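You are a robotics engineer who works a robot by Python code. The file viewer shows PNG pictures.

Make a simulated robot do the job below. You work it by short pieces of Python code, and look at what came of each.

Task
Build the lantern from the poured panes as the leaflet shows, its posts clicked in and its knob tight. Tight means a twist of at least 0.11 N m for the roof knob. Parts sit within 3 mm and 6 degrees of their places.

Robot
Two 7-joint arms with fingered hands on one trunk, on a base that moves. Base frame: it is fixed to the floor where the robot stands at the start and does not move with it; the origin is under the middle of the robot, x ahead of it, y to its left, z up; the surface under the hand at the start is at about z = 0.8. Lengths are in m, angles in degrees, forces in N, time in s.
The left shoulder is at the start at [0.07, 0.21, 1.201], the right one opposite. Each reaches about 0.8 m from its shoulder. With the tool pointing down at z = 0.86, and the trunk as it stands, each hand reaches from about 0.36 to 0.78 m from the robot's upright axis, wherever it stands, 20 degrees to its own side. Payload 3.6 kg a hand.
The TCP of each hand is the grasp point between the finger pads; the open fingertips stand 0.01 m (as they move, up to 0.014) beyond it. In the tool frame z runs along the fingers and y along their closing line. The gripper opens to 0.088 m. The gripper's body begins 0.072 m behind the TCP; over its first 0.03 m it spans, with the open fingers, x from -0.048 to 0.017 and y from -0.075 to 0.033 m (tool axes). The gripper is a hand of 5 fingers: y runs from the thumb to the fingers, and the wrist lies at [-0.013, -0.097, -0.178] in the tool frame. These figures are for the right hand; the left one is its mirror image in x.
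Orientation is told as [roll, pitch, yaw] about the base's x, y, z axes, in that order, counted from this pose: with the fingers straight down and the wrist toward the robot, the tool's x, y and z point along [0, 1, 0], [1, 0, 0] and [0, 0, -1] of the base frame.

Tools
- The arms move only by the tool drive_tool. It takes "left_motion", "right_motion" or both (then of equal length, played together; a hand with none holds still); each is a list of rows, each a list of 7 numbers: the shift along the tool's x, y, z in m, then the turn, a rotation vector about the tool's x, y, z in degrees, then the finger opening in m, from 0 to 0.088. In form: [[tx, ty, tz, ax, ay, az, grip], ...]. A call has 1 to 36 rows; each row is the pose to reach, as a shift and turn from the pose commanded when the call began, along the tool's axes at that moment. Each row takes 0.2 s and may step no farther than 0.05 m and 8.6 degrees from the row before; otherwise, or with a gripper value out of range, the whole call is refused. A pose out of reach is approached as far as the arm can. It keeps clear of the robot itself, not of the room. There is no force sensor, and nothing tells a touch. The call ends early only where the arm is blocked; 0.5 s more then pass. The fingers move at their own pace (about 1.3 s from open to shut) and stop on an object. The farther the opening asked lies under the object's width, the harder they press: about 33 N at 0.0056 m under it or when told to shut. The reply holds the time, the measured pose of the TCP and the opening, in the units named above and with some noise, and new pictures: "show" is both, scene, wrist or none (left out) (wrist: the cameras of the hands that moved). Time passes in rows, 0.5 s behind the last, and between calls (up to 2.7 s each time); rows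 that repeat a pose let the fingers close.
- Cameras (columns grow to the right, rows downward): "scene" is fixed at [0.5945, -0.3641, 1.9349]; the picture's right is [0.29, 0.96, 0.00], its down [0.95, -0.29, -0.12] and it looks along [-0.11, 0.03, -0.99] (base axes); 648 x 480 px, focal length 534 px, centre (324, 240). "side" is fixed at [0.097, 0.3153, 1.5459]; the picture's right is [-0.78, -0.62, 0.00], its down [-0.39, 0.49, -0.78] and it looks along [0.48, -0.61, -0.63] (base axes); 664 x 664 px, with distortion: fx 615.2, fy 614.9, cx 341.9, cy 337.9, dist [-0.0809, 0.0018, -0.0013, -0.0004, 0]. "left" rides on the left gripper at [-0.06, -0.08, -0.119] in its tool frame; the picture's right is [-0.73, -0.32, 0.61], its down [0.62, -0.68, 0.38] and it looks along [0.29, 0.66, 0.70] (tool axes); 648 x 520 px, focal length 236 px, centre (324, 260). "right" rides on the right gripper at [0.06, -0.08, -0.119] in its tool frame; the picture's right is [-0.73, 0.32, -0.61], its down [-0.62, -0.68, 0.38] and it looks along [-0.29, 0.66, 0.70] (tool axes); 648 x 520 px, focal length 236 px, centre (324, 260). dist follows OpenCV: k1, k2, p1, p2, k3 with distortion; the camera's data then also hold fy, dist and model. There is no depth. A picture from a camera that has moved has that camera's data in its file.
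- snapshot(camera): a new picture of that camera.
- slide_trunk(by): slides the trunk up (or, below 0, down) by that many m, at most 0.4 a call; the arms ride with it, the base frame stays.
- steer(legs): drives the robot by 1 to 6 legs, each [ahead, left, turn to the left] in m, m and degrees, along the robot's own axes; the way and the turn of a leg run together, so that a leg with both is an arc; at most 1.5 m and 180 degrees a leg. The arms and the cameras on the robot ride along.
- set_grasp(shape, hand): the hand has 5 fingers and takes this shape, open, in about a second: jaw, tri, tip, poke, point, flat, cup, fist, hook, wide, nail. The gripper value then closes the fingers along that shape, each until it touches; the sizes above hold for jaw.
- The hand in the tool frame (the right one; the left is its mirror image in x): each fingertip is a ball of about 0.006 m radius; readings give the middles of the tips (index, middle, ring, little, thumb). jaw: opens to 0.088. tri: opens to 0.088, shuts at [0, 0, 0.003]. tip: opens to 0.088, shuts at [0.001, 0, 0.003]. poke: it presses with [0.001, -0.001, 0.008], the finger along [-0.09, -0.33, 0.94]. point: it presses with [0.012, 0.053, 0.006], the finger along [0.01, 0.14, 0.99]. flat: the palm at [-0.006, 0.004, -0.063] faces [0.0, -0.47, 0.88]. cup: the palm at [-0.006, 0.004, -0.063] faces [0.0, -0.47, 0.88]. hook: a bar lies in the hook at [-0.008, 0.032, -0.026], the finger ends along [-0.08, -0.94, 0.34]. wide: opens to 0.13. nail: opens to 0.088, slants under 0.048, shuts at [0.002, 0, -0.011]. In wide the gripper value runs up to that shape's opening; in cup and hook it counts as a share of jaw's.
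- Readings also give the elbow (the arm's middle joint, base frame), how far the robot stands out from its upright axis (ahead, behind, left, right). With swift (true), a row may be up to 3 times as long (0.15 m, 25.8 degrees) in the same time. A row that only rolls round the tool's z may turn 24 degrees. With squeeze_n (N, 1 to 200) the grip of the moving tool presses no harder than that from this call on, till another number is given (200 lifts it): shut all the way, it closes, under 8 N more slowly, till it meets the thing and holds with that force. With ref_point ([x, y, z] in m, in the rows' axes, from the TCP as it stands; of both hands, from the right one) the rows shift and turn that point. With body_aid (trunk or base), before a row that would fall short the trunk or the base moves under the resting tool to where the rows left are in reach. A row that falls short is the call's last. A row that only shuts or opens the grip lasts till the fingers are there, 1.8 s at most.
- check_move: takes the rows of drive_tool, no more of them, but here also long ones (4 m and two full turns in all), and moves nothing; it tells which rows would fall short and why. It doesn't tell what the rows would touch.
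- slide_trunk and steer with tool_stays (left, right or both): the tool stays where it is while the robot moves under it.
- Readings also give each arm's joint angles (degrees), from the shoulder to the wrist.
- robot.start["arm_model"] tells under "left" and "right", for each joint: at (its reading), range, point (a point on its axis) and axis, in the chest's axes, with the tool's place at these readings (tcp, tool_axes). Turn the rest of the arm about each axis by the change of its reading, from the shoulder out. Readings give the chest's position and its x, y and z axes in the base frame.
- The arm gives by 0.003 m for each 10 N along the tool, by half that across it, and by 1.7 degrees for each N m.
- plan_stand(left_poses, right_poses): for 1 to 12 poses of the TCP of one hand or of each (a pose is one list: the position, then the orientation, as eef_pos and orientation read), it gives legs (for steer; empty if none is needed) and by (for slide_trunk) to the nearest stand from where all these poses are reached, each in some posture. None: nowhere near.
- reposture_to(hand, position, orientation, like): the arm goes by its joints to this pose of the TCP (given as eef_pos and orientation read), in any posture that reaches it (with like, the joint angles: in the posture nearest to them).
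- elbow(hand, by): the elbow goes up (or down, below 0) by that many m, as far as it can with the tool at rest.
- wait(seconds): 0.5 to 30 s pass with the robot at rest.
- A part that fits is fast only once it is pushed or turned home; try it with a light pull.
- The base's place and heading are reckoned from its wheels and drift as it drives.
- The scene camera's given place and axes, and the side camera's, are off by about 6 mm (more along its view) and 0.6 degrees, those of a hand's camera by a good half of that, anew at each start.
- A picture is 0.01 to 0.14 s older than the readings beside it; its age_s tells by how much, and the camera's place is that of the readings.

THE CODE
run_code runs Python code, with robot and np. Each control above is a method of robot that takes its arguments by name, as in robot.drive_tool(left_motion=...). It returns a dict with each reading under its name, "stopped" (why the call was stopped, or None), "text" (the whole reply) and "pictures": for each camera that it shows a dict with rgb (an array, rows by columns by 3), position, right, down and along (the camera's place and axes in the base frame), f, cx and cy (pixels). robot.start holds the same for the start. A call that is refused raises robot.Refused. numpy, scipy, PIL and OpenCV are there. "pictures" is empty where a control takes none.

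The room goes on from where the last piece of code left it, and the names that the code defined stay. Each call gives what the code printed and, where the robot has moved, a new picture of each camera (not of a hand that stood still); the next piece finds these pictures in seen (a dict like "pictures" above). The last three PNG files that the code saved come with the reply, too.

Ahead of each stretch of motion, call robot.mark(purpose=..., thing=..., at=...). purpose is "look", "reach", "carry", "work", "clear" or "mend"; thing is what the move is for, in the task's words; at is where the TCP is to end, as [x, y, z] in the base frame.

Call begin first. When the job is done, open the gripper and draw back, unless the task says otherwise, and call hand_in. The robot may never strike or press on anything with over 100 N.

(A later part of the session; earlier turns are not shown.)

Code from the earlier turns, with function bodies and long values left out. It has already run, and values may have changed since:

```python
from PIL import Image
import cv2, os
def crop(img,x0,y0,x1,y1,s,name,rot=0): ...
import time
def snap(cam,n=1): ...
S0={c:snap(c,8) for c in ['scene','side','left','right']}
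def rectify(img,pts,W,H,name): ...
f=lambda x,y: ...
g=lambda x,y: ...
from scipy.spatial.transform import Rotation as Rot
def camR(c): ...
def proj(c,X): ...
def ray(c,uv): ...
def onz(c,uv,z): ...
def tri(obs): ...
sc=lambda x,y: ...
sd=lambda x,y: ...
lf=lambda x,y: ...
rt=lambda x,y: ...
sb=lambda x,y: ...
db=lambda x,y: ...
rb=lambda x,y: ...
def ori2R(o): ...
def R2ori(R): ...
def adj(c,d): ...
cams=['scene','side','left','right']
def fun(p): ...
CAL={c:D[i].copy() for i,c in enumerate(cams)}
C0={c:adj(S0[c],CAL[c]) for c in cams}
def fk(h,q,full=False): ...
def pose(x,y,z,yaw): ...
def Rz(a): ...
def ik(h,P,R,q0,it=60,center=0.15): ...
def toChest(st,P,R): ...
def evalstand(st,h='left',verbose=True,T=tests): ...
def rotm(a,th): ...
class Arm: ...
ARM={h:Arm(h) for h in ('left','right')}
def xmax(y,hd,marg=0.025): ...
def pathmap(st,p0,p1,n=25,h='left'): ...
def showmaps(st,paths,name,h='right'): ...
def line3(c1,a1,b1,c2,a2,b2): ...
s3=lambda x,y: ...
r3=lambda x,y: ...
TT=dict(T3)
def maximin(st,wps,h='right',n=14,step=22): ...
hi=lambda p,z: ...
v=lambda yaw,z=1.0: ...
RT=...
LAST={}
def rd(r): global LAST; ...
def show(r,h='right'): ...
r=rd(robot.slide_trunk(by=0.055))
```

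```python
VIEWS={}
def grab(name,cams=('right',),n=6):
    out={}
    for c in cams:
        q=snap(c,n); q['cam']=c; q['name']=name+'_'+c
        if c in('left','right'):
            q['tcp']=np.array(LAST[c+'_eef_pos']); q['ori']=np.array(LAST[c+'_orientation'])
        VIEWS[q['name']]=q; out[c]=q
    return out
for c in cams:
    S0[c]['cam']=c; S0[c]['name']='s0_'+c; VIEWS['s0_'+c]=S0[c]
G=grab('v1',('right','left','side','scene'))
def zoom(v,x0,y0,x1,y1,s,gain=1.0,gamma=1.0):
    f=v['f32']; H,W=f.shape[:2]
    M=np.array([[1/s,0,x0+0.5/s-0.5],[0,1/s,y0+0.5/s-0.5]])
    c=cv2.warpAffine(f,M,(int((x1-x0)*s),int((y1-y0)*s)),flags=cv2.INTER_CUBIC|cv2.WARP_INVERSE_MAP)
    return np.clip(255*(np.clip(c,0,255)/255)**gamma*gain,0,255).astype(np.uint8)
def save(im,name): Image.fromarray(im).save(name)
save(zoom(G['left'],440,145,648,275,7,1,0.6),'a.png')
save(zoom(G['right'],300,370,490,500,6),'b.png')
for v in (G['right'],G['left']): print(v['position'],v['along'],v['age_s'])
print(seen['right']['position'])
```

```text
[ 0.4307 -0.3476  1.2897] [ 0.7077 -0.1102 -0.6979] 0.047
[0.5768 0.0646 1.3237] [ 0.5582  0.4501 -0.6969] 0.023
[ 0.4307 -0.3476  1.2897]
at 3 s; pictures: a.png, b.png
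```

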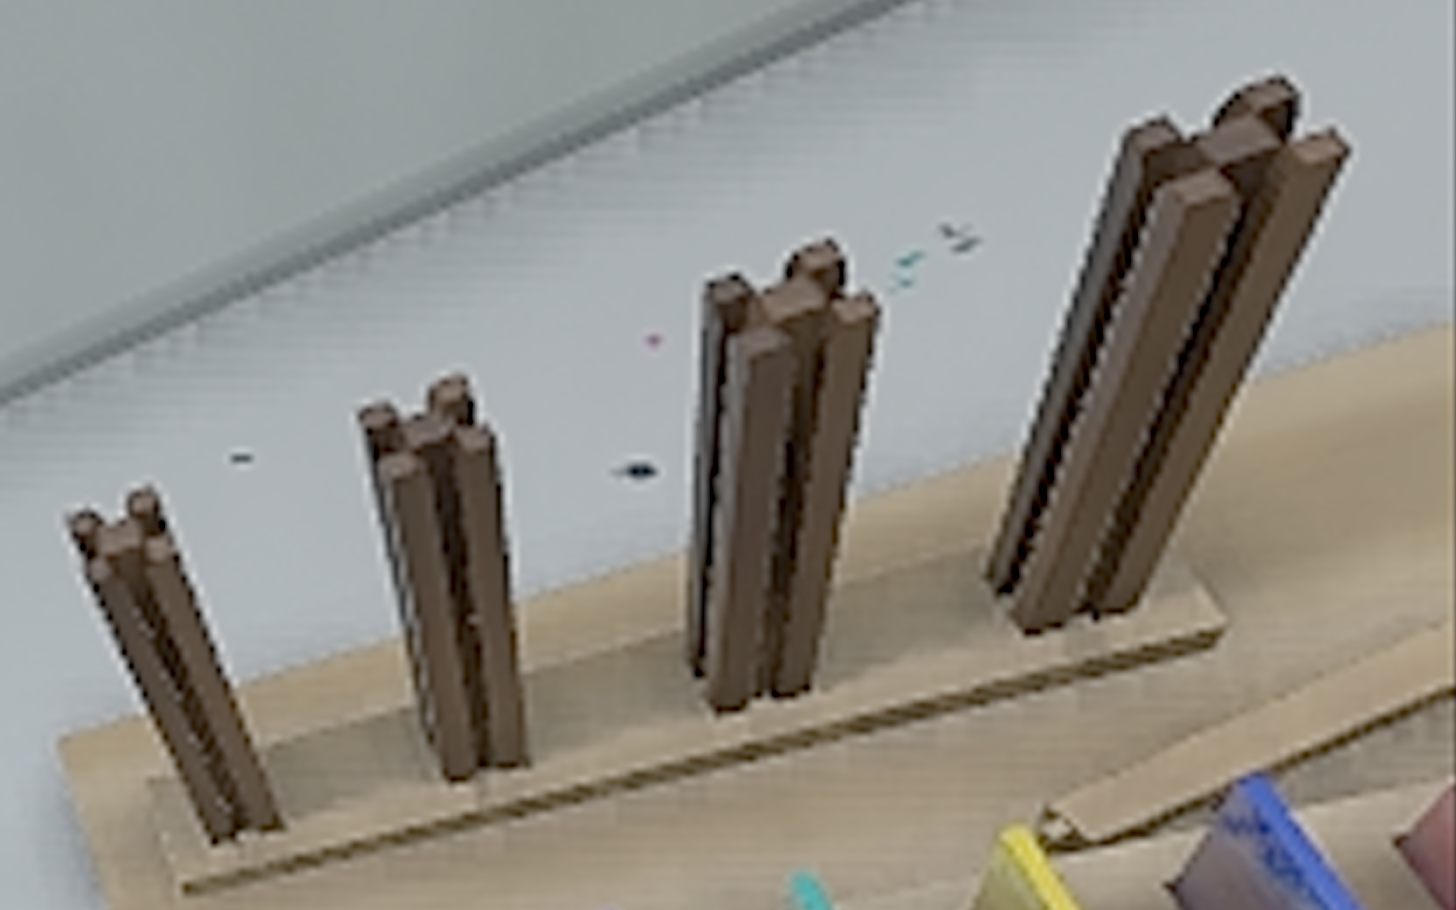

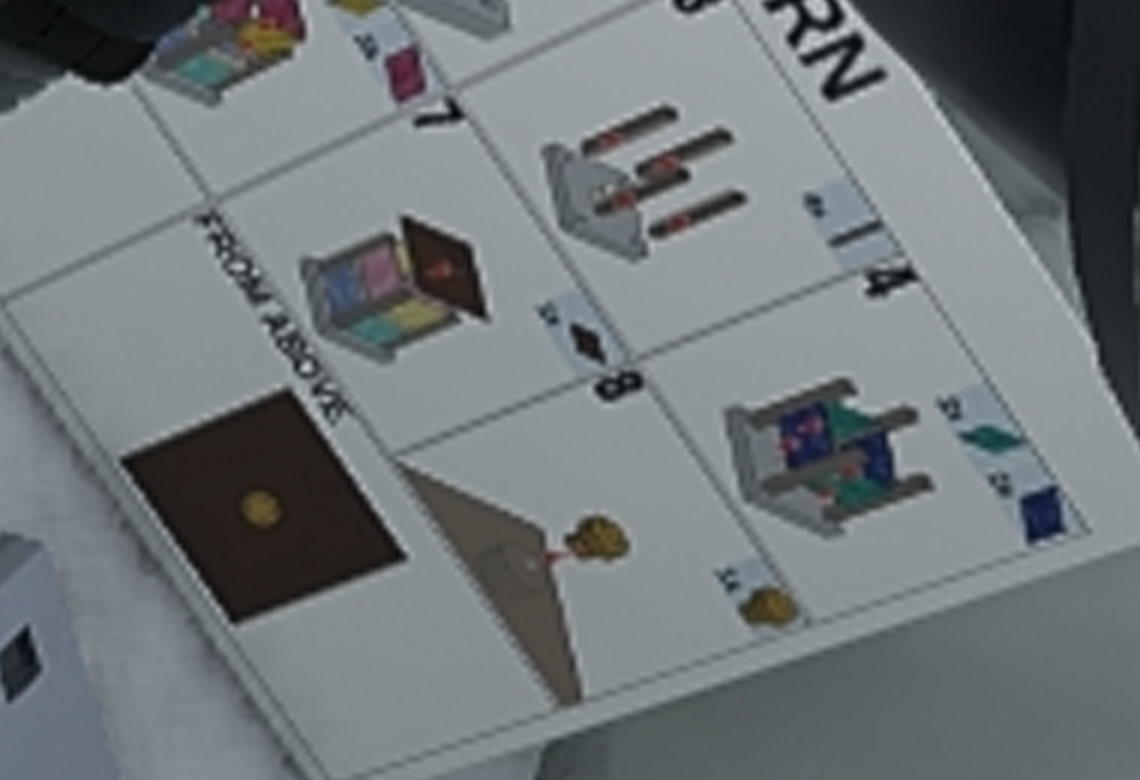

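```python
lib=r'''
from scipy.spatial import ConvexHull
from scipy.ndimage import map_coordinates
def boxv(x0,x1,y0,y1,z0,z1):
    return np.array([[x,y,z] for x in (x0,x1) for y in (y0,y1) for z in (z0,z1)],float)
def cylv(r,z0,z1,n=24,r1=None):
    a=np.arange(n)*2*np.pi/n; r1=r if r1 is None else r1
    return np.r_[np.c_[r*np.cos(a),r*np.sin(a),np.full(n,z0)],np.c_[r1*np.cos(a),r1*np.sin(a),np.full(n,z1)]]
def loopv(pts): return np.array(pts,float)
def sqv(cx,cy,h,z,hy=None):
    hy=h if hy is None else hy
    return loopv([[cx-h,cy-hy,z],[cx+h,cy-hy,z],[cx+h,cy+hy,z],[cx-h,cy+hy,z]])
def poseRT(p):
    # x,y,z,yaw(deg),rx,ry (deg, about the local axes)
    return Rz(p[3])@Rot.from_rotvec(np.radians([p[4],p[5],0])).as_matrix(),np.array(p[:3])
def objparts(o,par):
    k=OBJ[o]; R,t=poseRT(par[o])
    return [(kind,V@R.T+t) for kind,V in SHAPE[k](par.get('d_'+k))]
def hulledges(V):
    H=ConvexHull(V); E=[]
    for f in range(len(H.simplices)):
        for j in range(3):
            g=H.neighbors[f,j]
            if g>f and H.equations[f,:3]@H.equations[g,:3]<0.99995:
                a,b=[H.simplices[f,i] for i in range(3) if i!=j]
                E.append((a,b,H.equations[f],H.equations[g]))
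    return E,np.unique(np.round(H.equations,6),axis=0)
def occluded(c,X,hulls,eps=0.0004):
    occ=np.zeros(len(X),bool); Dv=X-c
    for Eq in hulls:
        num=-(Eq[:,:3]@c+Eq[:,3]+eps*0.25); den=Dv@Eq[:,:3].T
        with np.errstate(divide='ignore',invalid='ignore'): t=num/den
        tin=np.where(den<0,t,-np.inf).max(1); tout=np.where(den>0,t,np.inf).min(1)
        occ|=(tin<tout)&(tin<1)&(tout>0)
    return occ
def getcam(vn,par):
    v=VIEWS[vn]; c=adj(v,par['cal_'+v['cam']]*[1,1,1,.1,.1,.1]*1.0)
    if 'v_'+vn in par: c=adj(c,par['v_'+vn]*[1,1,1,.1,.1,.1])
    return c
def samples(vn,par,objs,step=1.5,allobjs=None):
    c=getcam(vn,par); C=c['position']; S=[]; hulls=[]
    Hh,Ww=VIEWS[vn]['f32'].shape[:2]
    for o in (allobjs or objs):
        for pi,(kind,V) in enumerate(objparts(o,par)):
            if kind in('solid','round','occ'):
                E,Eq=hulledges(V); hulls.append(Eq); L=[]
                if kind=='occ': continue
                for a,b,e1,e2 in E:
                    f1=e1[:3]@C+e1[3]>0; f2=e2[:3]@C+e2[3]>0
                    if not(f1 or f2): continue
                    sil=f1!=f2
                    if kind=='round' and not sil and e1[:3]@e2[:3]>0.8: continue
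                    L.append((a,b,sil))
            elif kind=='loop': L=[(i,(i+1)%len(V),True) for i in range(len(V))]
            else: L=[(0,1,True)]
            for a,b,sil in L:
                dz=(V[[a,b]]-C)@c['along']
                if dz.max()<0.03: continue
                ts=np.linspace(0,1,41); Xs=V[a]+np.outer(ts,V[b]-V[a]); ok=(Xs-C)@c['along']>0.03
                if ok.sum()<2: continue
                ts=ts[ok]; uv=proj(c,Xs[ok]); sl=np.r_[0,np.cumsum(np.minimum(np.linalg.norm(np.diff(uv,axis=0),axis=1),200))]
                n=max(1,int(sl[-1]/step)); n=min(n,120)
                mg=min(1.2,sl[-1]*0.3) if (kind!='round' and len(V)<12) else 0
                tt=np.interp(mg+(np.arange(n)+.5)/n*(sl[-1]-2*mg),sl,ts)
                for t in tt: S.append((o,pi,a,b,t,sil,V[a]+t*(V[b]-V[a]),V[b]-V[a]))
    if not S: return [],c
    X=np.array([s[6] for s in S]); Dd=np.array([s[7] for s in S]); Dd/=np.linalg.norm(Dd,axis=1)[:,None]
    uv=proj(c,X); tg=proj(c,X+Dd*1e-4)-uv; tg/=np.linalg.norm(tg,axis=1)[:,None]+1e-12
    ok=(uv[:,0]>4)&(uv[:,0]<Ww-4)&(uv[:,1]>4)&(uv[:,1]<Hh-4)
    ok[ok]&=~occluded(C,X[ok],hulls)
    m=VIEWS[vn].get('mask')
    if m is not None: ok[ok]&=~m[uv[ok,1].astype(int),uv[ok,0].astype(int)]
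    return [dict(o=s[0],pi=s[1],a=s[2],b=s[3],t=s[4],sil=s[5],uv=uv[i],tg=tg[i]) for i,s in enumerate(S) if ok[i]],c
def measure(vn,par,objs,win=2.0,allobjs=None,thr=9,iso=2.2,filt=None):
    S,c=samples(vn,par,objs,allobjs=allobjs)
    if not S: return []
    uv=np.array([s['uv'] for s in S]); tg=np.array([s['tg'] for s in S]); nn=np.c_[-tg[:,1],tg[:,0]]
    keep=np.array([s['o'] in objs and (filt is None or filt(s)) for s in S])
    if iso:
        from scipy.spatial import cKDTree
        T=cKDTree(uv)
        for i,j in T.query_pairs(iso+1):
            d=uv[j]-uv[i]
            if abs(tg[i]@tg[j])>0.8 and 0.5<abs(d@nn[i])<iso and abs(d@tg[i])<1.2:
                if not(S[i]['sil'] and not S[j]['sil'] and S[i]['o']==S[j]['o'] and OBJ[S[i]['o']] in KEEPSIL): keep[i]=False
                if not(S[j]['sil'] and not S[i]['sil'] and S[i]['o']==S[j]['o'] and OBJ[S[j]['o']] in KEEPSIL): keep[j]=False
    idx=np.where(keep)[0]
    if len(idx)==0: return []
    ss=np.arange(-win-1.5,win+1.51,0.25); f=VIEWS[vn]['f32']; prof=0
    for al in (-1,0,1):
        Pp=uv[idx,None]+ss[None,:,None]*nn[idx,None]+al*tg[idx,None]-0.5
        prof=prof+np.stack([map_coordinates(f[...,ch],[Pp[...,1],Pp[...,0]],order=1,mode='nearest') for ch in range(3)],-1)/3
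    g=np.linalg.norm(prof[:,4:]-prof[:,:-4],axis=2); sg=ss[2:-2]; out=[]
    for k,i in enumerate(idx):
        gk=g[k]; w=np.where(np.abs(sg)<=win,gk*np.exp(-0.5*(sg/(win*1.1))**2),0); j=w.argmax()
        while 4<j<len(sg)-5 and max(gk[j-1],gk[j+1])>gk[j]: j+=1 if gk[j+1]>gk[j-1] else -1
        if j<=4 or j>=len(sg)-5 or gk[j]<thr: continue
        ww=np.clip(gk[j-4:j+5]-0.5*gk[j],0,None); s0=(ww*sg[j-4:j+5]).sum()/ww.sum()
        s=dict(S[i]); s['m']=uv[i]+s0*nn[i]; s['n']=nn[i]; s['w']=min(1,gk[j]/30); s['vn']=vn; out.append(s)
    return out
def fit(par,free,vobjs,wins=(2.5,1.5,1.2),verbose=True,sig=0.5,iso=2.2,filt=None,thr=9,extra=None):
    # free: {name:(indices, prior mean or None, prior sigmas)}; vobjs: {view:(objs, all objs)}
    keys=[(k,i) for k,(ii,_,_) in free.items() for i in ii]
    x0=np.array([par[k][i] for k,i in keys])
    mu=np.array([(par[k][i] if free[k][1] is None else free[k][1][i]) for k,i in keys])
    sd_=np.concatenate([np.broadcast_to(np.array(s,float),(len(ii),)) for k,(ii,_,s) in free.items()])
    h=np.array([(1e-3 if (k in OBJ and i>=3) else 1e-5) for k,i in keys])
    def setp(x):
        for (k,i),v in zip(keys,x): par[k][i]=v
    x=x0.copy()
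    for win in wins:
        M={vn:measure(vn,par,ob,win,al,iso=iso,filt=filt,thr=thr) for vn,(ob,al) in vobjs.items()}
        M={k:v for k,v in M.items() if v}
        used=sorted({s['o'] for v in M.values() for s in v}); off={}; n=0
        for o in used:
            for pi,(kind,V) in enumerate(objparts(o,par)): off[o,pi]=n; n+=len(V)
        AR={vn:(np.array([off[s['o'],s['pi']]+s['a'] for s in v]),np.array([off[s['o'],s['pi']]+s['b'] for s in v]),np.array([s['t'] for s in v])[:,None],np.array([s['m'] for s in v]),np.array([s['n'] for s in v]),np.array([s['w'] for s in v])) for vn,v in M.items()}
        Wt=np.concatenate([a[5] for a in AR.values()])
        def res(x):
            setp(x); V=np.concatenate([V for o in used for _,V in objparts(o,par)])
            return np.concatenate([((proj(getcam(vn,par),V[a]*(1-t)+V[b]*t)-m)*nn).sum(1) for vn,(a,b,t,m,nn,w) in AR.items()])
        r=res(x); J=np.stack([(res(x+np.eye(len(x))[i]*h[i])-r)/h[i] for i in range(len(x))],1)
        if extra is not None:
            def ex(x): setp(x); return np.asarray(extra(par))
            e0=ex(x); Je=np.stack([(ex(x+np.eye(len(x))[i]*h[i])-e0)/h[i] for i in range(len(x))],1)
        dx=np.zeros(len(x))
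        for it in range(12):
            rr=r+J@dx; cs=max(0.3,win*0.6*0.7**it); w=Wt/(1+(rr/cs)**2)**2/sig**2
            Hs=J.T@(J*w[:,None])+np.diag(1/sd_**2); gv=J.T@(w*r)+(x-mu)/sd_**2
            if extra is not None: Hs=Hs+Je.T@Je; gv=gv+Je.T@e0
            dx=-np.linalg.solve(Hs,gv)
        x=x+dx; r=res(x)
    sdv=np.sqrt(np.diag(np.linalg.inv(Hs))); SD={}
    for (k,i),s in zip(keys,sdv): SD.setdefault(k,[]).append(s)
    n=0
    for vn,v in M.items():
        rr=r[n:n+len(v)]; n+=len(v)
        for s,e in zip(v,rr): s['r']=e
        if verbose: print('  ',vn,len(v),'med|r| %.2f'%np.median(np.abs(rr)),'inl %.2f'%np.mean(np.abs(rr)<0.5))
    return M,{k:np.array(v) for k,v in SD.items()}
def overlay(vn,par,objs,box,s,gamma=0.8,M=None,step=1.5,gain=1.0):
    im=zoom(VIEWS[vn],*box,s,gain,gamma).copy()
    S,c=samples(vn,par,objs,step=step) if objs else ([],None)
    for q in S:
        p=(q['uv']-box[:2])*s-0.5
        cv2.circle(im,(int(p[0]*16),int(p[1]*16)),16 if s>=5 else 8,(255,0,0) if q['sil'] else (0,255,255),-1,cv2.LINE_AA,4)
    if M is not None and vn in M:
        for q in M[vn]:
            p=(q['m']-box[:2])*s-0.5
            cv2.circle(im,(int(p[0]*16),int(p[1]*16)),16 if s>=5 else 8,(0,255,0) if abs(q['r'])<0.5 else (255,255,0),-1,cv2.LINE_AA,4)
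    return im
def around(vn,par,X,w,h=None):
    h=h or w; u=proj(getcam(vn,par),X)[0]; return (int(u[0]-w/2),int(u[1]-h/2),int(u[0]-w/2)+w,int(u[1]-h/2)+h)
'''
exec(lib); open('lib.py','w').write(lib)
KEEPSIL=set()
HOLES={'nr':(-1,-1),'nl':(-1,1),'fl':(1,1),'fr':(1,-1)}
def sh_base(d):
    a,th,sp,hh,rr=d
    return [('solid',boxv(-a,a,-a,a,-th,0))]+[('loop',sqv(sx*sp,sy*sp,hh,0)) for sx,sy in HOLES.values()]+[('loop',cylv(rr,0,0,32)[:32])]
def sh_roof(d):
    a,th,rb,z1,z2=d
    return [('solid',np.r_[boxv(-a,a,-a,a,-th,0),boxv(-.012,.012,-.012,.012,0,z1)[1::2]]),('round',cylv(rb,0.01,z2,32))]
def sh_post(d):
    a,g,c,H=d
    return [('solid',boxv(*sorted((sx*g,sx*a)),*sorted((sy*g,sy*a)),0,H-0.004)) for sx in(-1,1) for sy in (-1,1)]+[('occ',boxv(-c,c,-c,c,0,H))]
SHAPE={'tray':lambda d:[('solid',boxv(-d[0],d[0],-d[1],d[1],-d[2],0))],'base':sh_base,'roof':sh_roof,
 'pane':lambda d:[('solid',boxv(-d[1],d[1],-d[0],d[0],-d[2],0))],
 'prack':lambda d:[('solid',boxv(-d[0],d[0],-d[1],d[1],-d[2],0))],'qrack':lambda d:[('solid',boxv(-d[0],d[0],-d[1],d[1],-d[2],0))],
 'post':sh_post,'rail':lambda d:[('solid',boxv(-d[1],d[1],-d[0],d[0],0,d[2]))],
 'candle':lambda d:[('round',cylv(d[0],0,d[1],32))]}
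OBJ={'tray':'tray','base':'base','roof':'roof','prack':'prack','qrack':'qrack','candle':'candle'}
A_=lambda *a:np.array(a,float)
PAR={'cal_'+c:CAL[c]*[1,1,1,10,10,10] for c in cams}
PAR.update(tray=A_(.643,-.1285,.808,-8.7,0,0),d_tray=A_(.1685,.229,.005),base=A_(.4334,-.7016,.827,-24.2,0,0),d_base=A_(.075,.024,.055,.0063,.02),
 roof=A_(.603,-.2466,.8218,-7.6,0,0),d_roof=A_(.0742,.003,.0175,.022,.04),d_pane=A_(.0495,.002,.066),d_post=A_(.01,.003,.004,.157),d_rail=A_(.0445,.006,.01),
 candle=A_(.723,-.2387,.808,0,0,0),d_candle=A_(.019,.034))
for k in range(8):
    OBJ['p%d'%(k+1)]='pane'; PAR['p%d'%(k+1)]=A_(.6436+k*.00474,-.1582+k*.03157,.8787,81.1,0,0)
for k in range(4):
    OBJ['q%d'%(k+1)]='post'; PAR['q%d'%(k+1)]=A_(.7696+k*.0085,-.1238+k*.0544,.820,-8.9,0,0)
for k,p in dict(rA=(.5412,-.0645,17.55),rB=(.562,.0539,19.6),rC=(.7273,-.1395,7),rD=(.7199,-.3179,-23.5)).items():
    OBJ[k]='rail'; PAR[k]=A_(p[0],p[1],.808,p[2],0,0)
for nm,obs in [('prack nr',[(C0['scene'],sc(525,405)),(C0['side'],sd(898,484)),(C0['left'],lf(1005,718))]),('prack nl',[(C0['right'],rt(165,124)),(C0['left'],lf(335,985))]),('prack fr',[(C0['scene'],sc(570,695)),(C0['right'],rt(1028,678))]),
  ('qrack nr',[(C0['scene'],sc(710,782)),(C0['left'],lf(586,478))]),('qrack nl',[(C0['side'],sd(131,590)),(C0['left'],lf(221,686))])]:
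    print(nm,tri(obs)[0])
```

```text
prack nr [ 0.5826 -0.1652  0.8234]
prack nl [0.6222 0.0896 0.8194]
prack fr [ 0.7002 -0.1831  0.8196]
qrack nr [ 0.7503 -0.1399  0.8211]
qrack nl [0.7821 0.0605 0.8169]
at 3 s; pictures: none, as the robot has not moved
```

```python
PAR.update(prack=A_(.661,-.047,.820,-8.7,0,0),d_prack=A_(.0595,.129,.012),qrack=A_(.7823,-.042,.820,-8.7,0,0),d_qrack=A_(.016,.1015,.012))
def polymask(polys,shape=(520,648)):
    m=np.zeros(shape,np.uint8)
    for p in polys: cv2.fillPoly(m,[np.int32(p)],1)
    return m>0
HAND_OPEN=[(648,228),(600,240),(550,256),(500,232),(460,222),(415,207),(388,210),(352,228),(324,248),(338,272),(356,284),(340,305),(326,330),(298,344),(274,370),(274,398),(298,399),(325,388),(372,356),(416,334),(478,400),(520,520),(648,520)]
mR=polymask([HAND_OPEN]); mL=mR[:,::-1]
for vn in ['s0_right','v1_right']: VIEWS[vn]['mask']=mR
for vn in ['s0_left','v1_left']: VIEWS[vn]['mask']=mL
VIEWS['v1_side']['mask']=polymask([[(0,460),(60,470),(310,555),(470,560),(480,440),(540,260),(560,205),(664,0),(664,664),(0,664)]],(664,664))
VIEWS['s0_side']['mask']=polymask([[(0,280),(120,140),(260,170),(205,340),(180,335),(160,290),(95,370),(72,488),(160,500),(420,664),(0,664)]],(664,664))
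for vn in ['s0_right','s0_left','v1_right','v1_left']: PAR['v_'+vn]=np.zeros(6)
PANES=['p%d'%k for k in range(1,9)]; POSTS=['q%d'%k for k in range(1,5)]; RAILS=['rA','rB','rC','rD']
ALL=['tray','base','roof','prack','qrack','candle']+PANES+POSTS+RAILS
# first: pose of the new hand views against the start model
for vn in ['v1_right','v1_left']:
    M,SD=fit(PAR,{'v_'+vn:(range(6),np.zeros(6),[.004]*3+[.05]*3)},{vn:(['tray','roof','base']+RAILS,ALL)},wins=(4,3,2,1.5))
    print(PAR['v_'+vn][:3]*1000,np.degrees(PAR['v_'+vn][3:]*.1))
save(overlay('v1_right',PAR,ALL,(0,50,300,380),4),'a.png')
save(overlay('v1_side',PAR,ALL,(70,290,430,540),4),'b.png')
```

```text
v1_right 1462 med|r| 0.18 inl 0.80
[-3.8293 -1.3868  0.2348] [-0.4546  0.0937 -0.0229]
   v1_left 359 med|r| 0.22 inl 0.73
[ 3.4444  0.9389 -0.259 ] [ 0.1003  0.0684 -0.0218]
at 3 s; pictures: a.png, b.png
```

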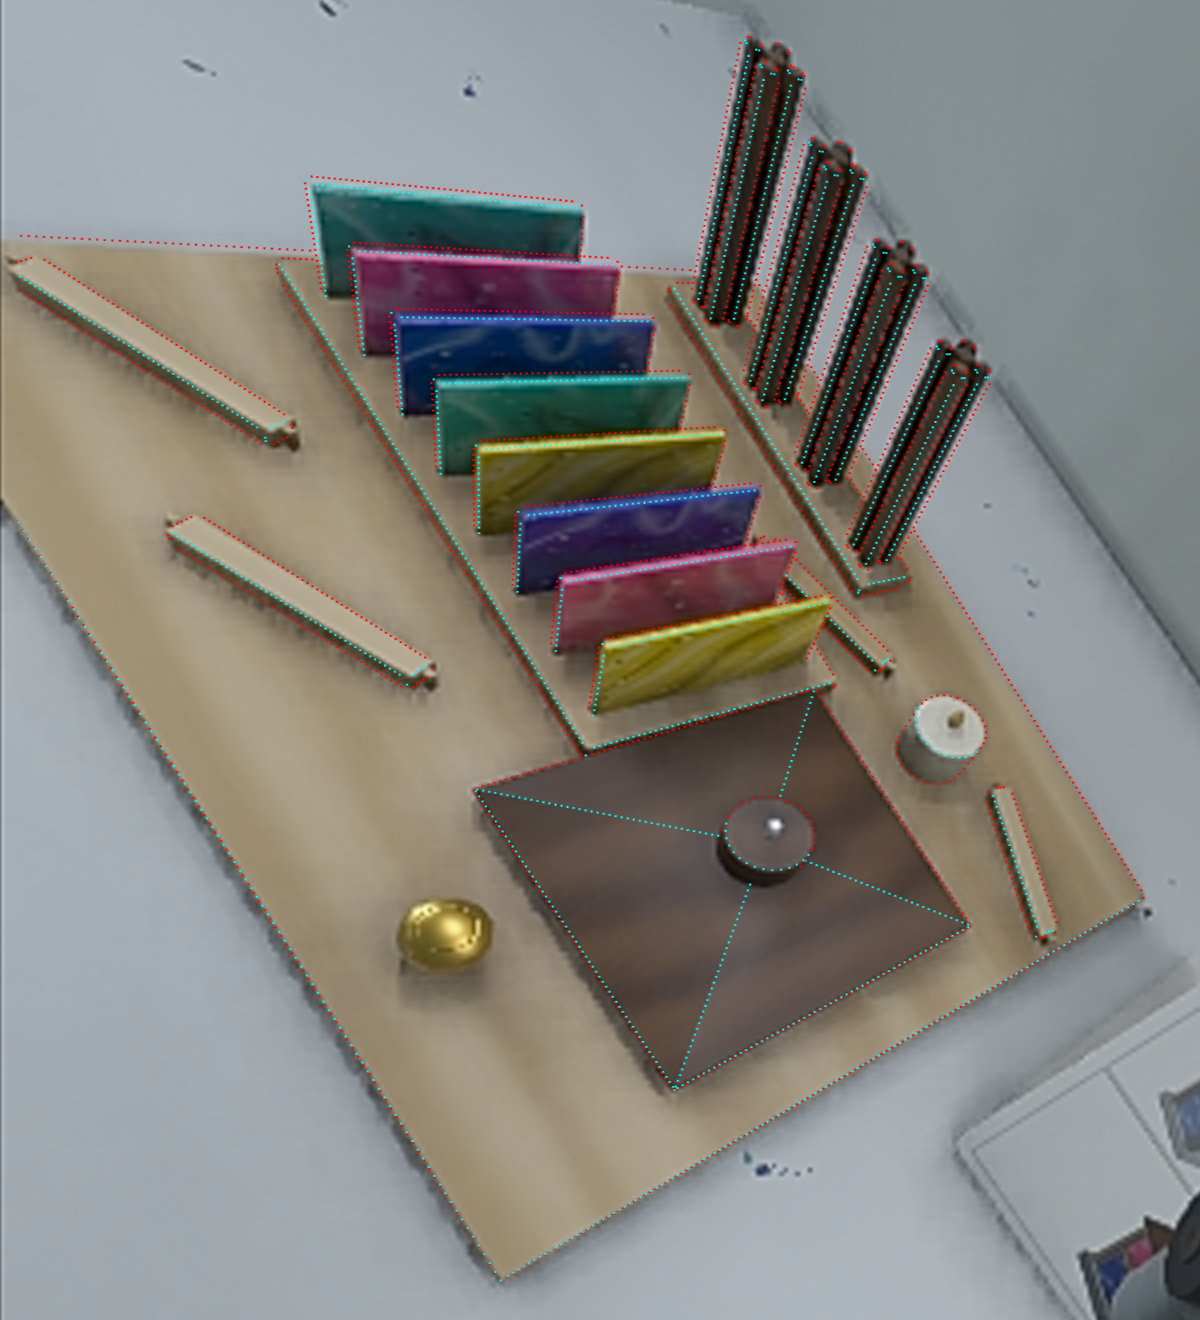

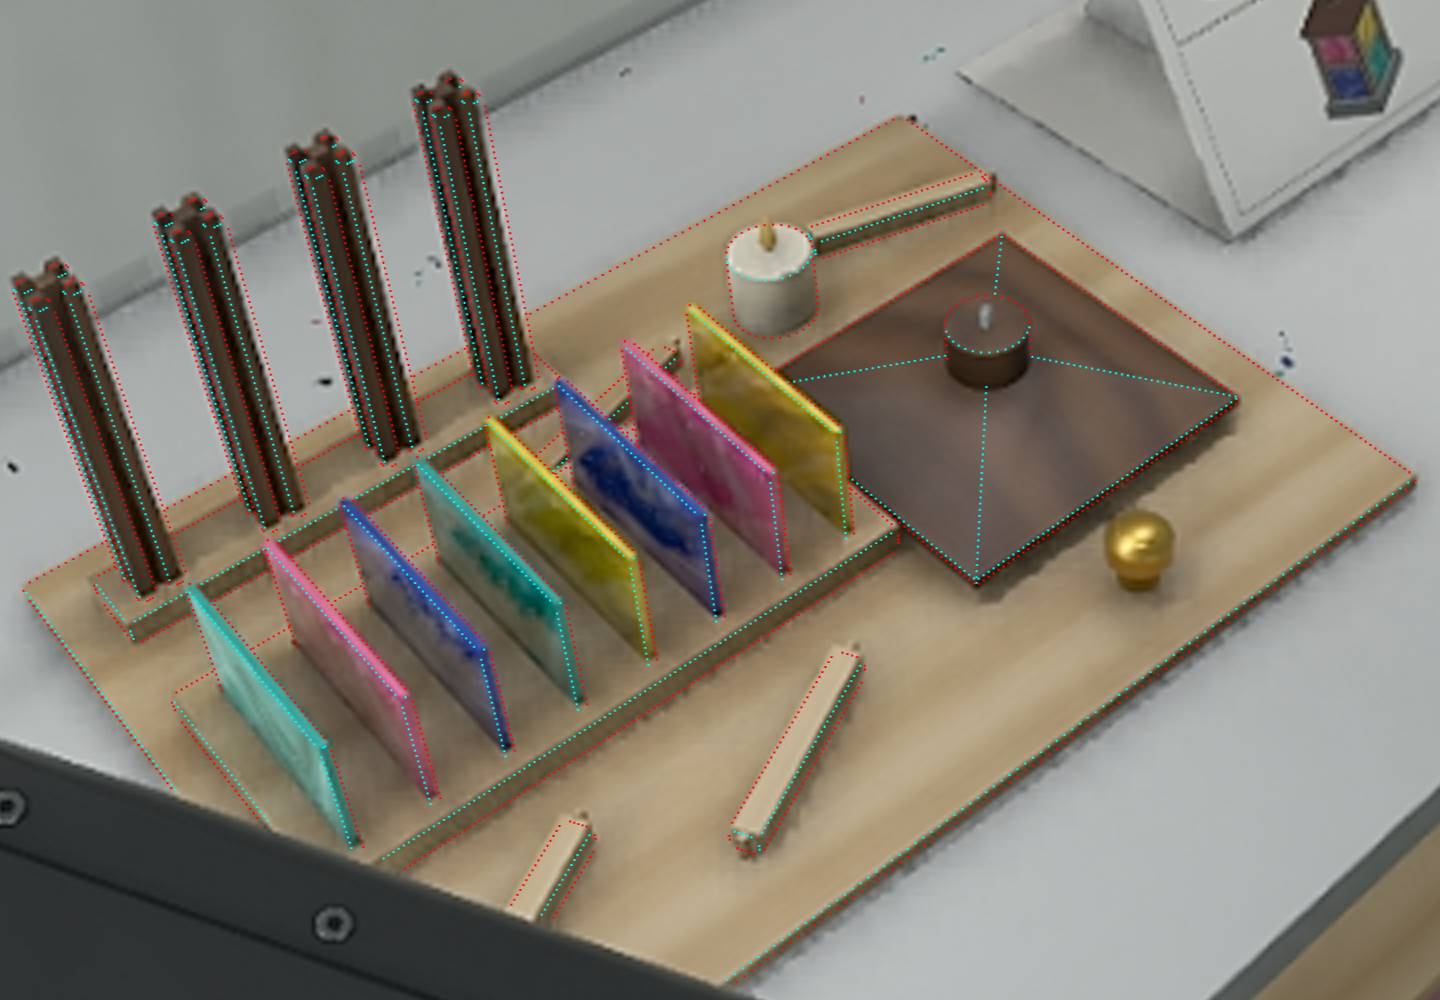

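```python
KEEPSIL={'post','pane','rail'}
def shiftworld(par,dx,dy,dz,dyaw,piv=(0.6,-0.3)):
    pass
def fullfree(views,objs,dims=True):
    fr={}
    for c in {VIEWS[v]['cam'] for v in views}:
        fr['cal_'+c]=(range(6),np.zeros(6),[.003]*3+[.052]*3 if c in('left','right') else [.008,.008,.012]+[.1]*3)
    for v in views:
        if 'v_'+v in PAR: fr['v_'+v]=(range(6),np.zeros(6),[.004]*3+[.05]*3 if v[:2]=='s0' else [.0005]*3+[.015]*3)
    for o in objs:
        k=OBJ[o]
        if k=='pane': fr[o]=([0,1,2,3,5],None,[.01,.01,.01,2,2])
        elif k=='post': fr[o]=([0,1,2,3,4,5],None,[.01,.01,.01,1,1,1])
        elif k=='candle': fr[o]=([0,1,2],None,.01)
        else: fr[o]=([0,1,2,3],None,[.01,.01,.01,2])
    if dims:
        for k in {OBJ[o] for o in objs}: fr['d_'+k]=(range(len(PAR['d_'+k])),None,.002)
    return fr
def report(names):
    for k in names:
        p=PAR[k]
        if k[:2]=='v_' or k[:4]=='cal_': print(k,np.round(p[:3]*1000,2),np.round(np.degrees(p[3:]*.1),2))
        elif k[:2]=='d_': print(k,np.round(p*1000,2))
        else: print(k,np.round(p[:3],4),np.round(p[3:],2))
def ties(par):
    z=par['tray'][2]; r=[(par[o][2]-z)/1e-4 for o in ['candle']+RAILS if o not in MOVED]
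    r+=[(par[o][2]-par['qrack'][2])/2e-4 for o in POSTS if o not in MOVED]
    r+=[(par['qrack'][2]-par['d_qrack'][2]-z)/2e-4,(par['prack'][2]-par['d_prack'][2]-z)/2e-4]
    pz=np.array([par[o][2] for o in PANES if o not in MOVED]); r+=list((pz-pz.mean())/1e-4) if len(pz) else []
    return r
MOVED=set()
VS=['s0_right','s0_left','v1_right','v1_left','v1_side','s0_side','v1_scene']
PAR['v_v1_right'][:]=PAR['v_v1_right']
t=time.time()
vo={v:(ALL,ALL) for v in VS}; vo['s0_side']=(['base'],ALL)
M,SD=fit(PAR,fullfree(VS,ALL),vo,wins=(2.5,2,1.5,1.2,1.2),extra=ties)
print(time.time()-t)
report([k for k in PAR])
```

```text
s0_right 3043 med|r| 0.10 inl 0.92
   s0_left 2615 med|r| 0.09 inl 0.95
   v1_right 3320 med|r| 0.10 inl 0.94
   v1_left 2371 med|r| 0.10 inl 0.95
   v1_side 3120 med|r| 0.09 inl 0.94
   s0_side 309 med|r| 0.08 inl 0.97
   v1_scene 2135 med|r| 0.14 inl 0.89
31.529507398605347
cal_scene [-3.57  0.95 13.34] [-0.51  0.21  0.03]
cal_side [-1.12 -1.31  4.56] [-0.18 -0.33  0.01]
cal_left [ 1.81 -0.37  1.25] [-0.02  0.11  0.03]
cal_right [-1.84  1.13 -4.35] [ 0.07 -0.19 -0.04]
tray [ 0.6443 -0.1279  0.809 ] [-8.53  0.    0.  ]
d_tray [168.97 228.93   0.21]
base [ 0.4357 -0.7015  0.8255] [-24.27   0.     0.  ]
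d_base [74.77 23.1  54.73  6.23 19.6 ]
roof [ 0.6046 -0.2458  0.8207] [-7.6  0.   0. ]
d_roof [75.25  1.99 17.25 23.6  39.35]
d_pane [48.96  1.59 66.  ]
d_post [  8.85   1.99   4.   159.26]
d_rail [44.75  5.65 11.33]
candle [ 0.7242 -0.2377  0.809 ] [0. 0. 0.]
d_candle [18.73 33.76]
p1 [ 0.6452 -0.1573  0.8787] [81.51  0.    0.19]
p2 [ 0.6499 -0.1258  0.8788] [81.48  0.   -0.07]
p3 [ 0.6547 -0.0941  0.8788] [81.42  0.    0.4 ]
p4 [ 0.6594 -0.0626  0.8787] [81.51  0.    0.14]
p5 [ 0.6643 -0.0311  0.8788] [81.5   0.    0.17]
p6 [0.6691 0.0005 0.8788] [81.37  0.    0.21]
p7 [0.6735 0.032  0.8788] [81.52  0.    0.16]
p8 [0.6787 0.0634 0.8788] [81.5   0.    0.05]
q1 [ 0.7716 -0.1221  0.8215] [-9.24 -0.03  0.12]
q2 [ 0.7797 -0.0678  0.8215] [-8.64  0.01  0.1 ]
q3 [ 0.7877 -0.0136  0.8215] [-9.91  0.01  0.16]
q4 [0.796  0.0406 0.8215] [-8.82  0.    0.09]
rA [ 0.5424 -0.0642  0.809 ] [18.93  0.    0.  ]
rB [0.5635 0.0542 0.809 ] [20.48  0.    0.  ]
rC [ 0.7286 -0.1398  0.809 ] [8.13 0.   0.  ]
rD [ 0.7211 -0.3176  0.8089] [-23.86   0.     0.  ]
prack [ 0.6618 -0.0471  0.8224] [-8.57  0.    0.  ]
d_prack [ 59.69 128.64  13.36]
qrack [ 0.7836 -0.0407  0.8214] [-8.55  0.    0.  ]
d_qrack [ 16.86 102.11  12.25]
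v_s0_right [ 0.28 -2.62  0.98] [ 0.07  0.06 -0.11]
v_s0_left [-2.03  0.57  2.83] [-0.01  0.01 -0.  ]
v_v1_right [-0.06  0.07 -0.14] [-0.   -0.02  0.01]
v_v1_left [ 0.08 -0.02 -0.01] [-0.    0.01  0.  ]
at 3 s; pictures: none, as the robot has not moved
```

```python
lib2=r'''
from scipy.spatial.transform import Slerp
from scipy.ndimage import gaussian_filter1d
CMD={}
def sync(h='right'):
    CMD[h]=dict(P=np.array(LAST[h+'_eef_pos'],float),R=ori2R(LAST[h+'_orientation']),g=CMD.get(h,{}).get('g',0.088))
def W(P=None,yaw=None,g=None,R=None,d=None,ori=None): return dict(P=P,yaw=yaw,g=g,R=R,d=d,ori=ori)
def plan(wps,h='right',v=0.04,w=8.0,blend=0.03,ease=True,hold=0,start=None,vend=None):
    c=start or CMD[h]; Ps=[c['P']]; Rs=[c['R']]; Gs=[c['g']]
    for q in wps:
        P=Ps[-1] if q['P'] is None else np.array(q['P'],float)
        if q['d'] is not None: P=P+np.array(q['d'],float)
        R=Rs[-1]
        if q['yaw'] is not None: R=ori2R([0,0,q['yaw']])
        if q['ori'] is not None: R=ori2R(q['ori'])
        if q['R'] is not None: R=q['R']
        Ps.append(P); Rs.append(R); Gs.append(Gs[-1] if q['g'] is None else q['g'])
    Ps=np.array(Ps); RR=Rot.from_matrix(np.array(Rs))
    seg=np.array([max(np.linalg.norm(Ps[i+1]-Ps[i])/v,np.degrees((RR[i].inv()*RR[i+1]).magnitude())/w,1e-3) for i in range(len(wps))])
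    T=np.r_[0,np.cumsum(seg)]; N=600; t=np.linspace(0,T[-1],N)
    Pd=np.stack([np.interp(t,T,Ps[:,k]) for k in range(3)],1); Gd=np.interp(t,T,Gs)
    if len(wps)>1 and blend>0:
        sgm=blend/v/2/(T[-1]/N); pad=min(N-1,int(4*sgm)+1)
        E=np.r_[2*Pd[0]-Pd[1:pad+1][::-1],Pd,2*Pd[-1]-Pd[-pad-1:-1][::-1]]
        Pd=gaussian_filter1d(E,sgm,axis=0,mode='nearest')[pad:-pad]
    sl=Slerp(T,RR)
    if ease and T[-1]>1.5:
        n=int(np.ceil(T[-1]+1.6)); sp=np.ones(n); sp[0]=0.5; sp[-1]=0.3; sp[-2]=0.65
        while sp.sum()<T[-1]: sp=np.insert(sp,1,1.0)
        tt=np.cumsum(sp)/sp.sum()*T[-1]
    else:
        n=max(1,int(np.ceil(T[-1]-1e-9))); tt=np.arange(1,n+1)/n*T[-1]
    tt=np.minimum(tt,T[-1])
    out=[(np.array([np.interp(x,t,Pd[:,k]) for k in range(3)]),sl(x).as_matrix(),float(np.interp(x,t,Gd))) for x in tt]
    out[-1]=(Ps[-1],Rs[-1],Gs[-1])
    return out+[out[-1]]*hold
def torows(poses,h='right'):
    c=CMD[h]
    return [list(map(float,np.r_[c['R'].T@(P-c['P']),np.degrees(Rot.from_matrix(c['R'].T@R).as_rotvec()),np.clip(g,0,0.13)])) for P,R,g in poses]
def check(poses,h='right'):
    r=robot.check_move(**{h+'_motion':torows(poses,h)}); return r['text']
def run(poses,h='right',quiet=False,**kw):
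    for i in range(0,len(poses),36):
        part=poses[i:i+36]
        r=rd(robot.drive_tool(**{h+'_motion':torows(part,h)},**kw))
        P,R,g=part[-1]; CMD[h]=dict(P=P.copy(),R=R.copy(),g=g)
        e=np.array(r[h+'_eef_pos'])-P; eo=np.degrees(Rot.from_matrix(ori2R(r[h+'_orientation'])@R.T).as_rotvec())
        if not quiet or r['stopped']: print('t %.1f'%r['clock'],'pos',np.array(r[h+'_eef_pos']),r[h+'_orientation'],'err mm',np.round(e*1000,1),'deg',np.round(eo,1),'w',r[h+'_width'],'q',np.round(r[h+'_joint angles']).astype(int).tolist(),'cz',r['chest position'][2])
        if r['stopped']:
            print('STOPPED',r['stopped']); sync(h); CMD[h]['g']=g; raise RuntimeError('stopped')
    return r
def stand():
    c=LAST['chest position']; return (c[0],c[1],LAST['robot x, y, heading'][2],c[2])
def postures(P,yaw,h='right',minm=8,R=None):
    st=stand(); r=ARM[h].solve(*toChest(st,P,ori2R([0,0,yaw]) if R is None else R))
    if r is None: print('unreachable'); return
    Q,m,el,d=r; print('d',round(d,3))
    for j in range(0,72,3):
        for b in (1,3):
            if m[b,j]>minm: print('   ',j*5-180,b,int(m[b,j]),np.round(Q[b,j]).astype(int),np.round(Rz(st[2])@el[j]+[st[0],st[1],st[3]],2))
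'''
exec(lib2); open('lib2.py','w').write(lib2)
sync('right'); sync('left')
ps=plan([W([0.66,-0.27,1.06],12),W([0.724,-0.236,0.92],10,0.06)])
print(len(ps),check(ps))
postures([0.724,-0.236,0.92],10)
postures([0.436,-0.70,0.88],-24)
```

```text
11 every row is in reach
right fingertips at the last pose, as now bent (base frame): [[0.769, -0.221, 0.92], [0.772, -0.234, 0.919], [0.775, -0.248, 0.922], [0.775, -0.261, 0.938], [0.672, -0.243, 0.921]]
d 0.464
    -120 3 14 [  99   58 -133   90   54  -29   66] [ 0.44 -0.41  1.26]
    -105 3 41 [  80   64 -105   90   53  -38   54] [ 0.42 -0.43  1.22]
    -90 3 34 [ 57  63 -73  90  50 -47  44] [ 0.4  -0.43  1.17]
    -75 3 26 [ 38  58 -46  90  46 -55  35] [ 0.38 -0.42  1.13]
    -60 3 18 [ 28  50 -27  90  40 -62  25] [ 0.37 -0.4   1.08]
    -45 3 12 [ 23  40 -13  90  34 -69  16] [ 0.36 -0.37  1.05]
    120 3 8 [ 95 -15 126  90 -49 -49 -97] [ 0.47 -0.08  1.26]
    135 3 8 [ 102   -8  139   90  -52  -41 -106] [ 0.48 -0.11  1.3 ]
d 0.52
    -180 1 44 [ -11  103  -79   71  -99  -27 -122] [ 0.29 -0.51  1.29]
    -165 1 42 [  28  103 -105   71 -117  -19 -115] [ 0.25 -0.52  1.29]
    -150 1 11 [  59  106 -123   71 -153  -12  -91] [ 0.22 -0.52  1.27]
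    -135 1 11 [  81  112 -130   71  153  -12  -47] [ 0.18 -0.52  1.25]
    -120 1 14 [  96  117 -132   71  117  -19  -23] [ 0.16 -0.52  1.22]
    -105 1 16 [ 109  123 -131   71   99  -27  -16] [ 0.14 -0.51  1.19]
    -90 1 18 [ 120  128 -128   71   86  -36  -16] [ 0.13 -0.5   1.15]
    -75 1 13 [ 131  133 -123   71   76  -45  -18] [ 0.13 -0.48  1.12]
    -75 3 16 [-49  47  57  71  76 -45 -18] [ 0.13 -0.48  1.12]
    -60 1 9 [ 141  138 -118   71   66  -53  -22] [ 0.14 -0.46  1.08]
    -60 3 27 [-39  42  62  71  66 -53 -22] [ 0.14 -0.46  1.08]
    -45 3 19 [-29  39  67  71  57 -61 -27] [ 0.16 -0.44  1.05]
    -30 3 12 [-19  36  74  71  47 -68 -33] [ 0.19 -0.43  1.03]
    105 3 12 [  73   52  128   71  -47  -68 -106] [ 0.42 -0.42  1.19]
    120 3 15 [  84   58  131   71  -57  -61 -112] [ 0.41 -0.44  1.22]
    135 3 14 [  97   64  132   71  -66  -53 -117] [ 0.39 -0.46  1.25]
    150 3 17 [ 114   69  130   71  -76  -45 -121] [ 0.36 -0.48  1.27]
    165 1 21 [ -44  106  -59   71  -86  -36 -123] [ 0.33 -0.49  1.29]
    165 3 25 [ 136   74  121   71  -86  -36 -123] [ 0.33 -0.49  1.29]
at 3 s; pictures: scene, side
```

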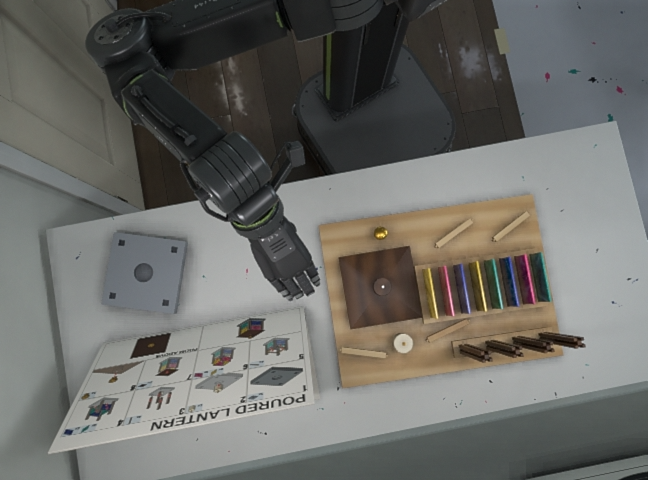

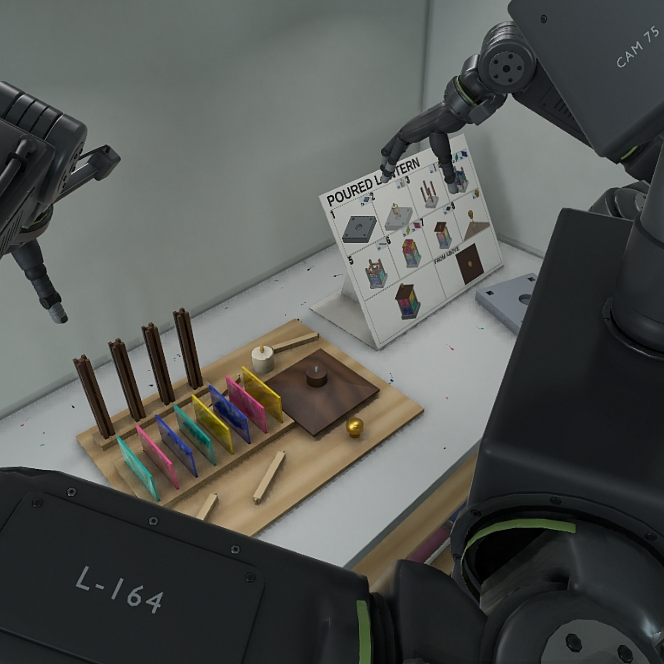

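```python
robot.mark(purpose='reach',thing='candle',at=[0.724,-0.236,0.832])
r=rd(robot.set_grasp(shape='tri',hand='right')); print(r['right_fingertips'],r['right_width'])
ps=plan([W([0.66,-0.27,1.06],12),W([0.724,-0.236,0.90],10,0.06)])
r=run(ps); print(r['right_fingertips'])
G=grab('v2',('right','side'))
```

```text
[[0.0067, 0.0495, 0.0015], [-0.0075, 0.0499, 0.0027], [-0.0207, -0.0062, -0.0431], [-0.031, -0.0078, -0.047], [-0.0003, -0.0504, 0.0016]] 0.0865
t 7.7 pos [ 0.718  -0.2347  0.9082] [0.0, 0.0, 10.2] err mm [-6.   1.3  8.2] deg [0.  0.  0.2] w 0.0593 q [-66, 142, 10, 92, 17, -14, 128] cz 1.2554
[[0.0065, 0.0364, 0.0034], [-0.007, 0.0349, 0.0032], [-0.0213, -0.0054, -0.0466], [-0.0299, -0.0077, -0.052], [0.0012, -0.0373, 0.0017]]
at 8 s; pictures: scene, right, side
```

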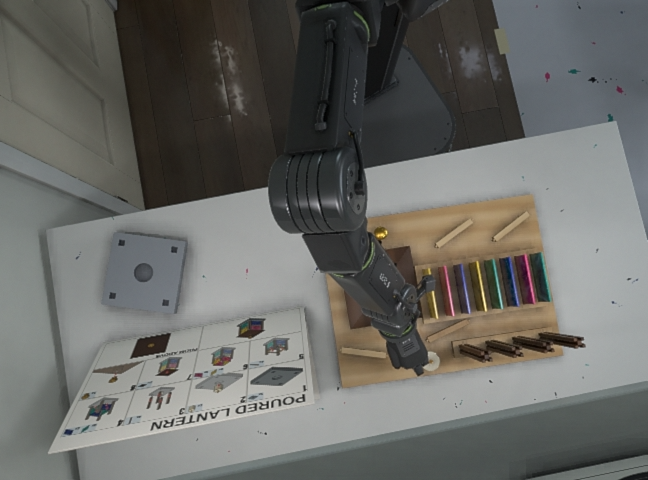

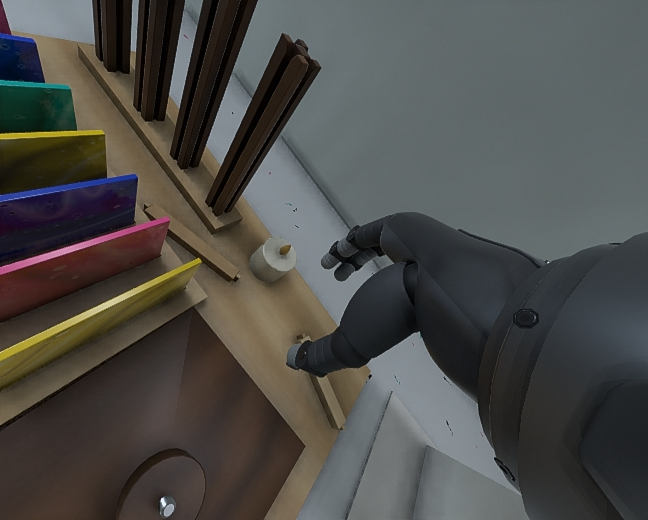

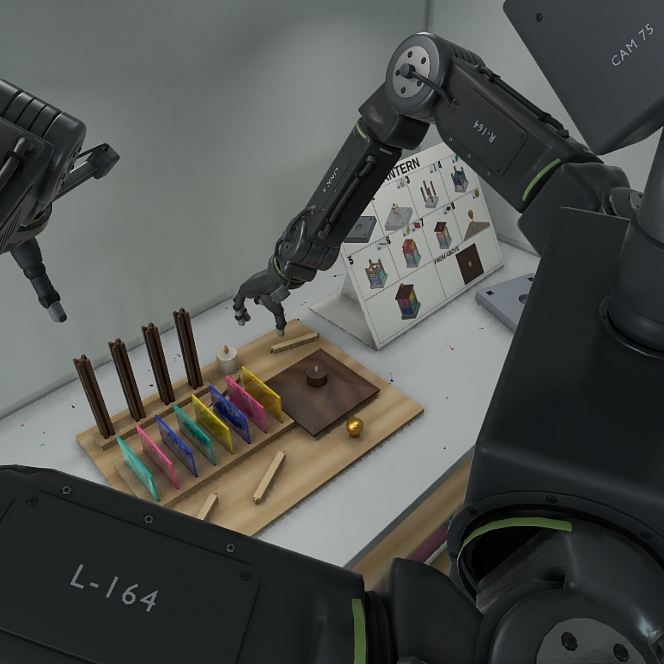

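```python
print(r['text'])
G.update(grab('v2',('scene','left')))
HAND60=[(648,228),(600,240),(550,256),(500,232),(460,222),(415,207),(388,210),(352,224),(316,258),(334,286),(352,290),(336,326),(298,334),(282,355),(284,370),(322,382),(372,362),(420,336),(478,400),(520,520),(648,520)]
VIEWS['v2_right']['mask']=polymask([HAND60]); PAR['v_v2_right']=np.zeros(6)
X,res=tri([(getcam('v2_right',PAR),(285,249)),(getcam('v2_side',PAR),(226,349))]); print(X,res)
d1=np.abs(VIEWS['v2_side']['f32']-VIEWS['v1_side']['f32']).sum(2); d2=np.abs(VIEWS['v2_scene']['f32']-VIEWS['v1_scene']['f32']).sum(2)
a=np.clip(d1[250:540,60:440]*2,0,255).astype(np.uint8); b=np.clip(d2[150:440,270:648]*2,0,255).astype(np.uint8)
save(cv2.resize(np.hstack([a,b]),None,fx=1.6,fy=1.6),'a.png')
save(overlay('v2_right',PAR,ALL,(0,0,400,520),2.5),'b.png')
```

```text
clock: 7.7
left_eef_pos: [0.6392, 0.1429, 1.206]
left_orientation: [0.1, 0.2, 14.9]
left_width: 0.0875
left_shape: jaw
left_fingertips: [[-0.005, 0.0485, 0.0023], [0.0086, 0.0505, 0.0028], [0.0228, 0.0493, 0.0002], [0.0359, 0.0481, -0.0165], [-0.0002, -0.0496, 0.0009]]
left_joint angles: [108.9, 20.7, -92.0, 87.7, 73.1, -81.1, 68.7]
left_elbow: [0.3388, 0.3426, 1.3509]
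right_eef_pos: [0.718, -0.2347, 0.9082]
right_orientation: [0.0, 0.0, 10.2]
right_width: 0.0593
right_shape: tri
right_fingertips: [[0.0065, 0.0364, 0.0034], [-0.007, 0.0349, 0.0032], [-0.0213, -0.0054, -0.0466], [-0.0299, -0.0077, -0.052], [0.0012, -0.0373, 0.0017]]
right_joint angles: [-65.6, 142.2, 9.7, 91.5, 16.8, -14.0, 128.5]
right_elbow: [0.4729, -0.3315, 1.3323]
right hand out of reach, approached as far as the arm can: row 12 (row 12: joint 1 at its end (1 is at the shoulder); short by 0.006 m and 0.0 degrees)
right joints allow a turn about the tool's z of: [20.0, 0.0]
trunk travel left (down, up): [-0.792, 0.148]
robot x, y, heading: [0.0749, -0.0292, 15.1]
stands out: [0.653, 0.267, 0.353, 0.465]
chest position: [0.0791, -0.0299, 1.2554]
chest axes: [[0.9661, 0.258, -0.0033], [-0.258, 0.9661, 0.001], [0.0035, -0.0001, 1.0]]
[ 0.7702 -0.196   0.8544] [array([ 0.0596, -0.0739]), array([0.1217, 0.1254])]
at 8 s; pictures: a.png, b.png
```

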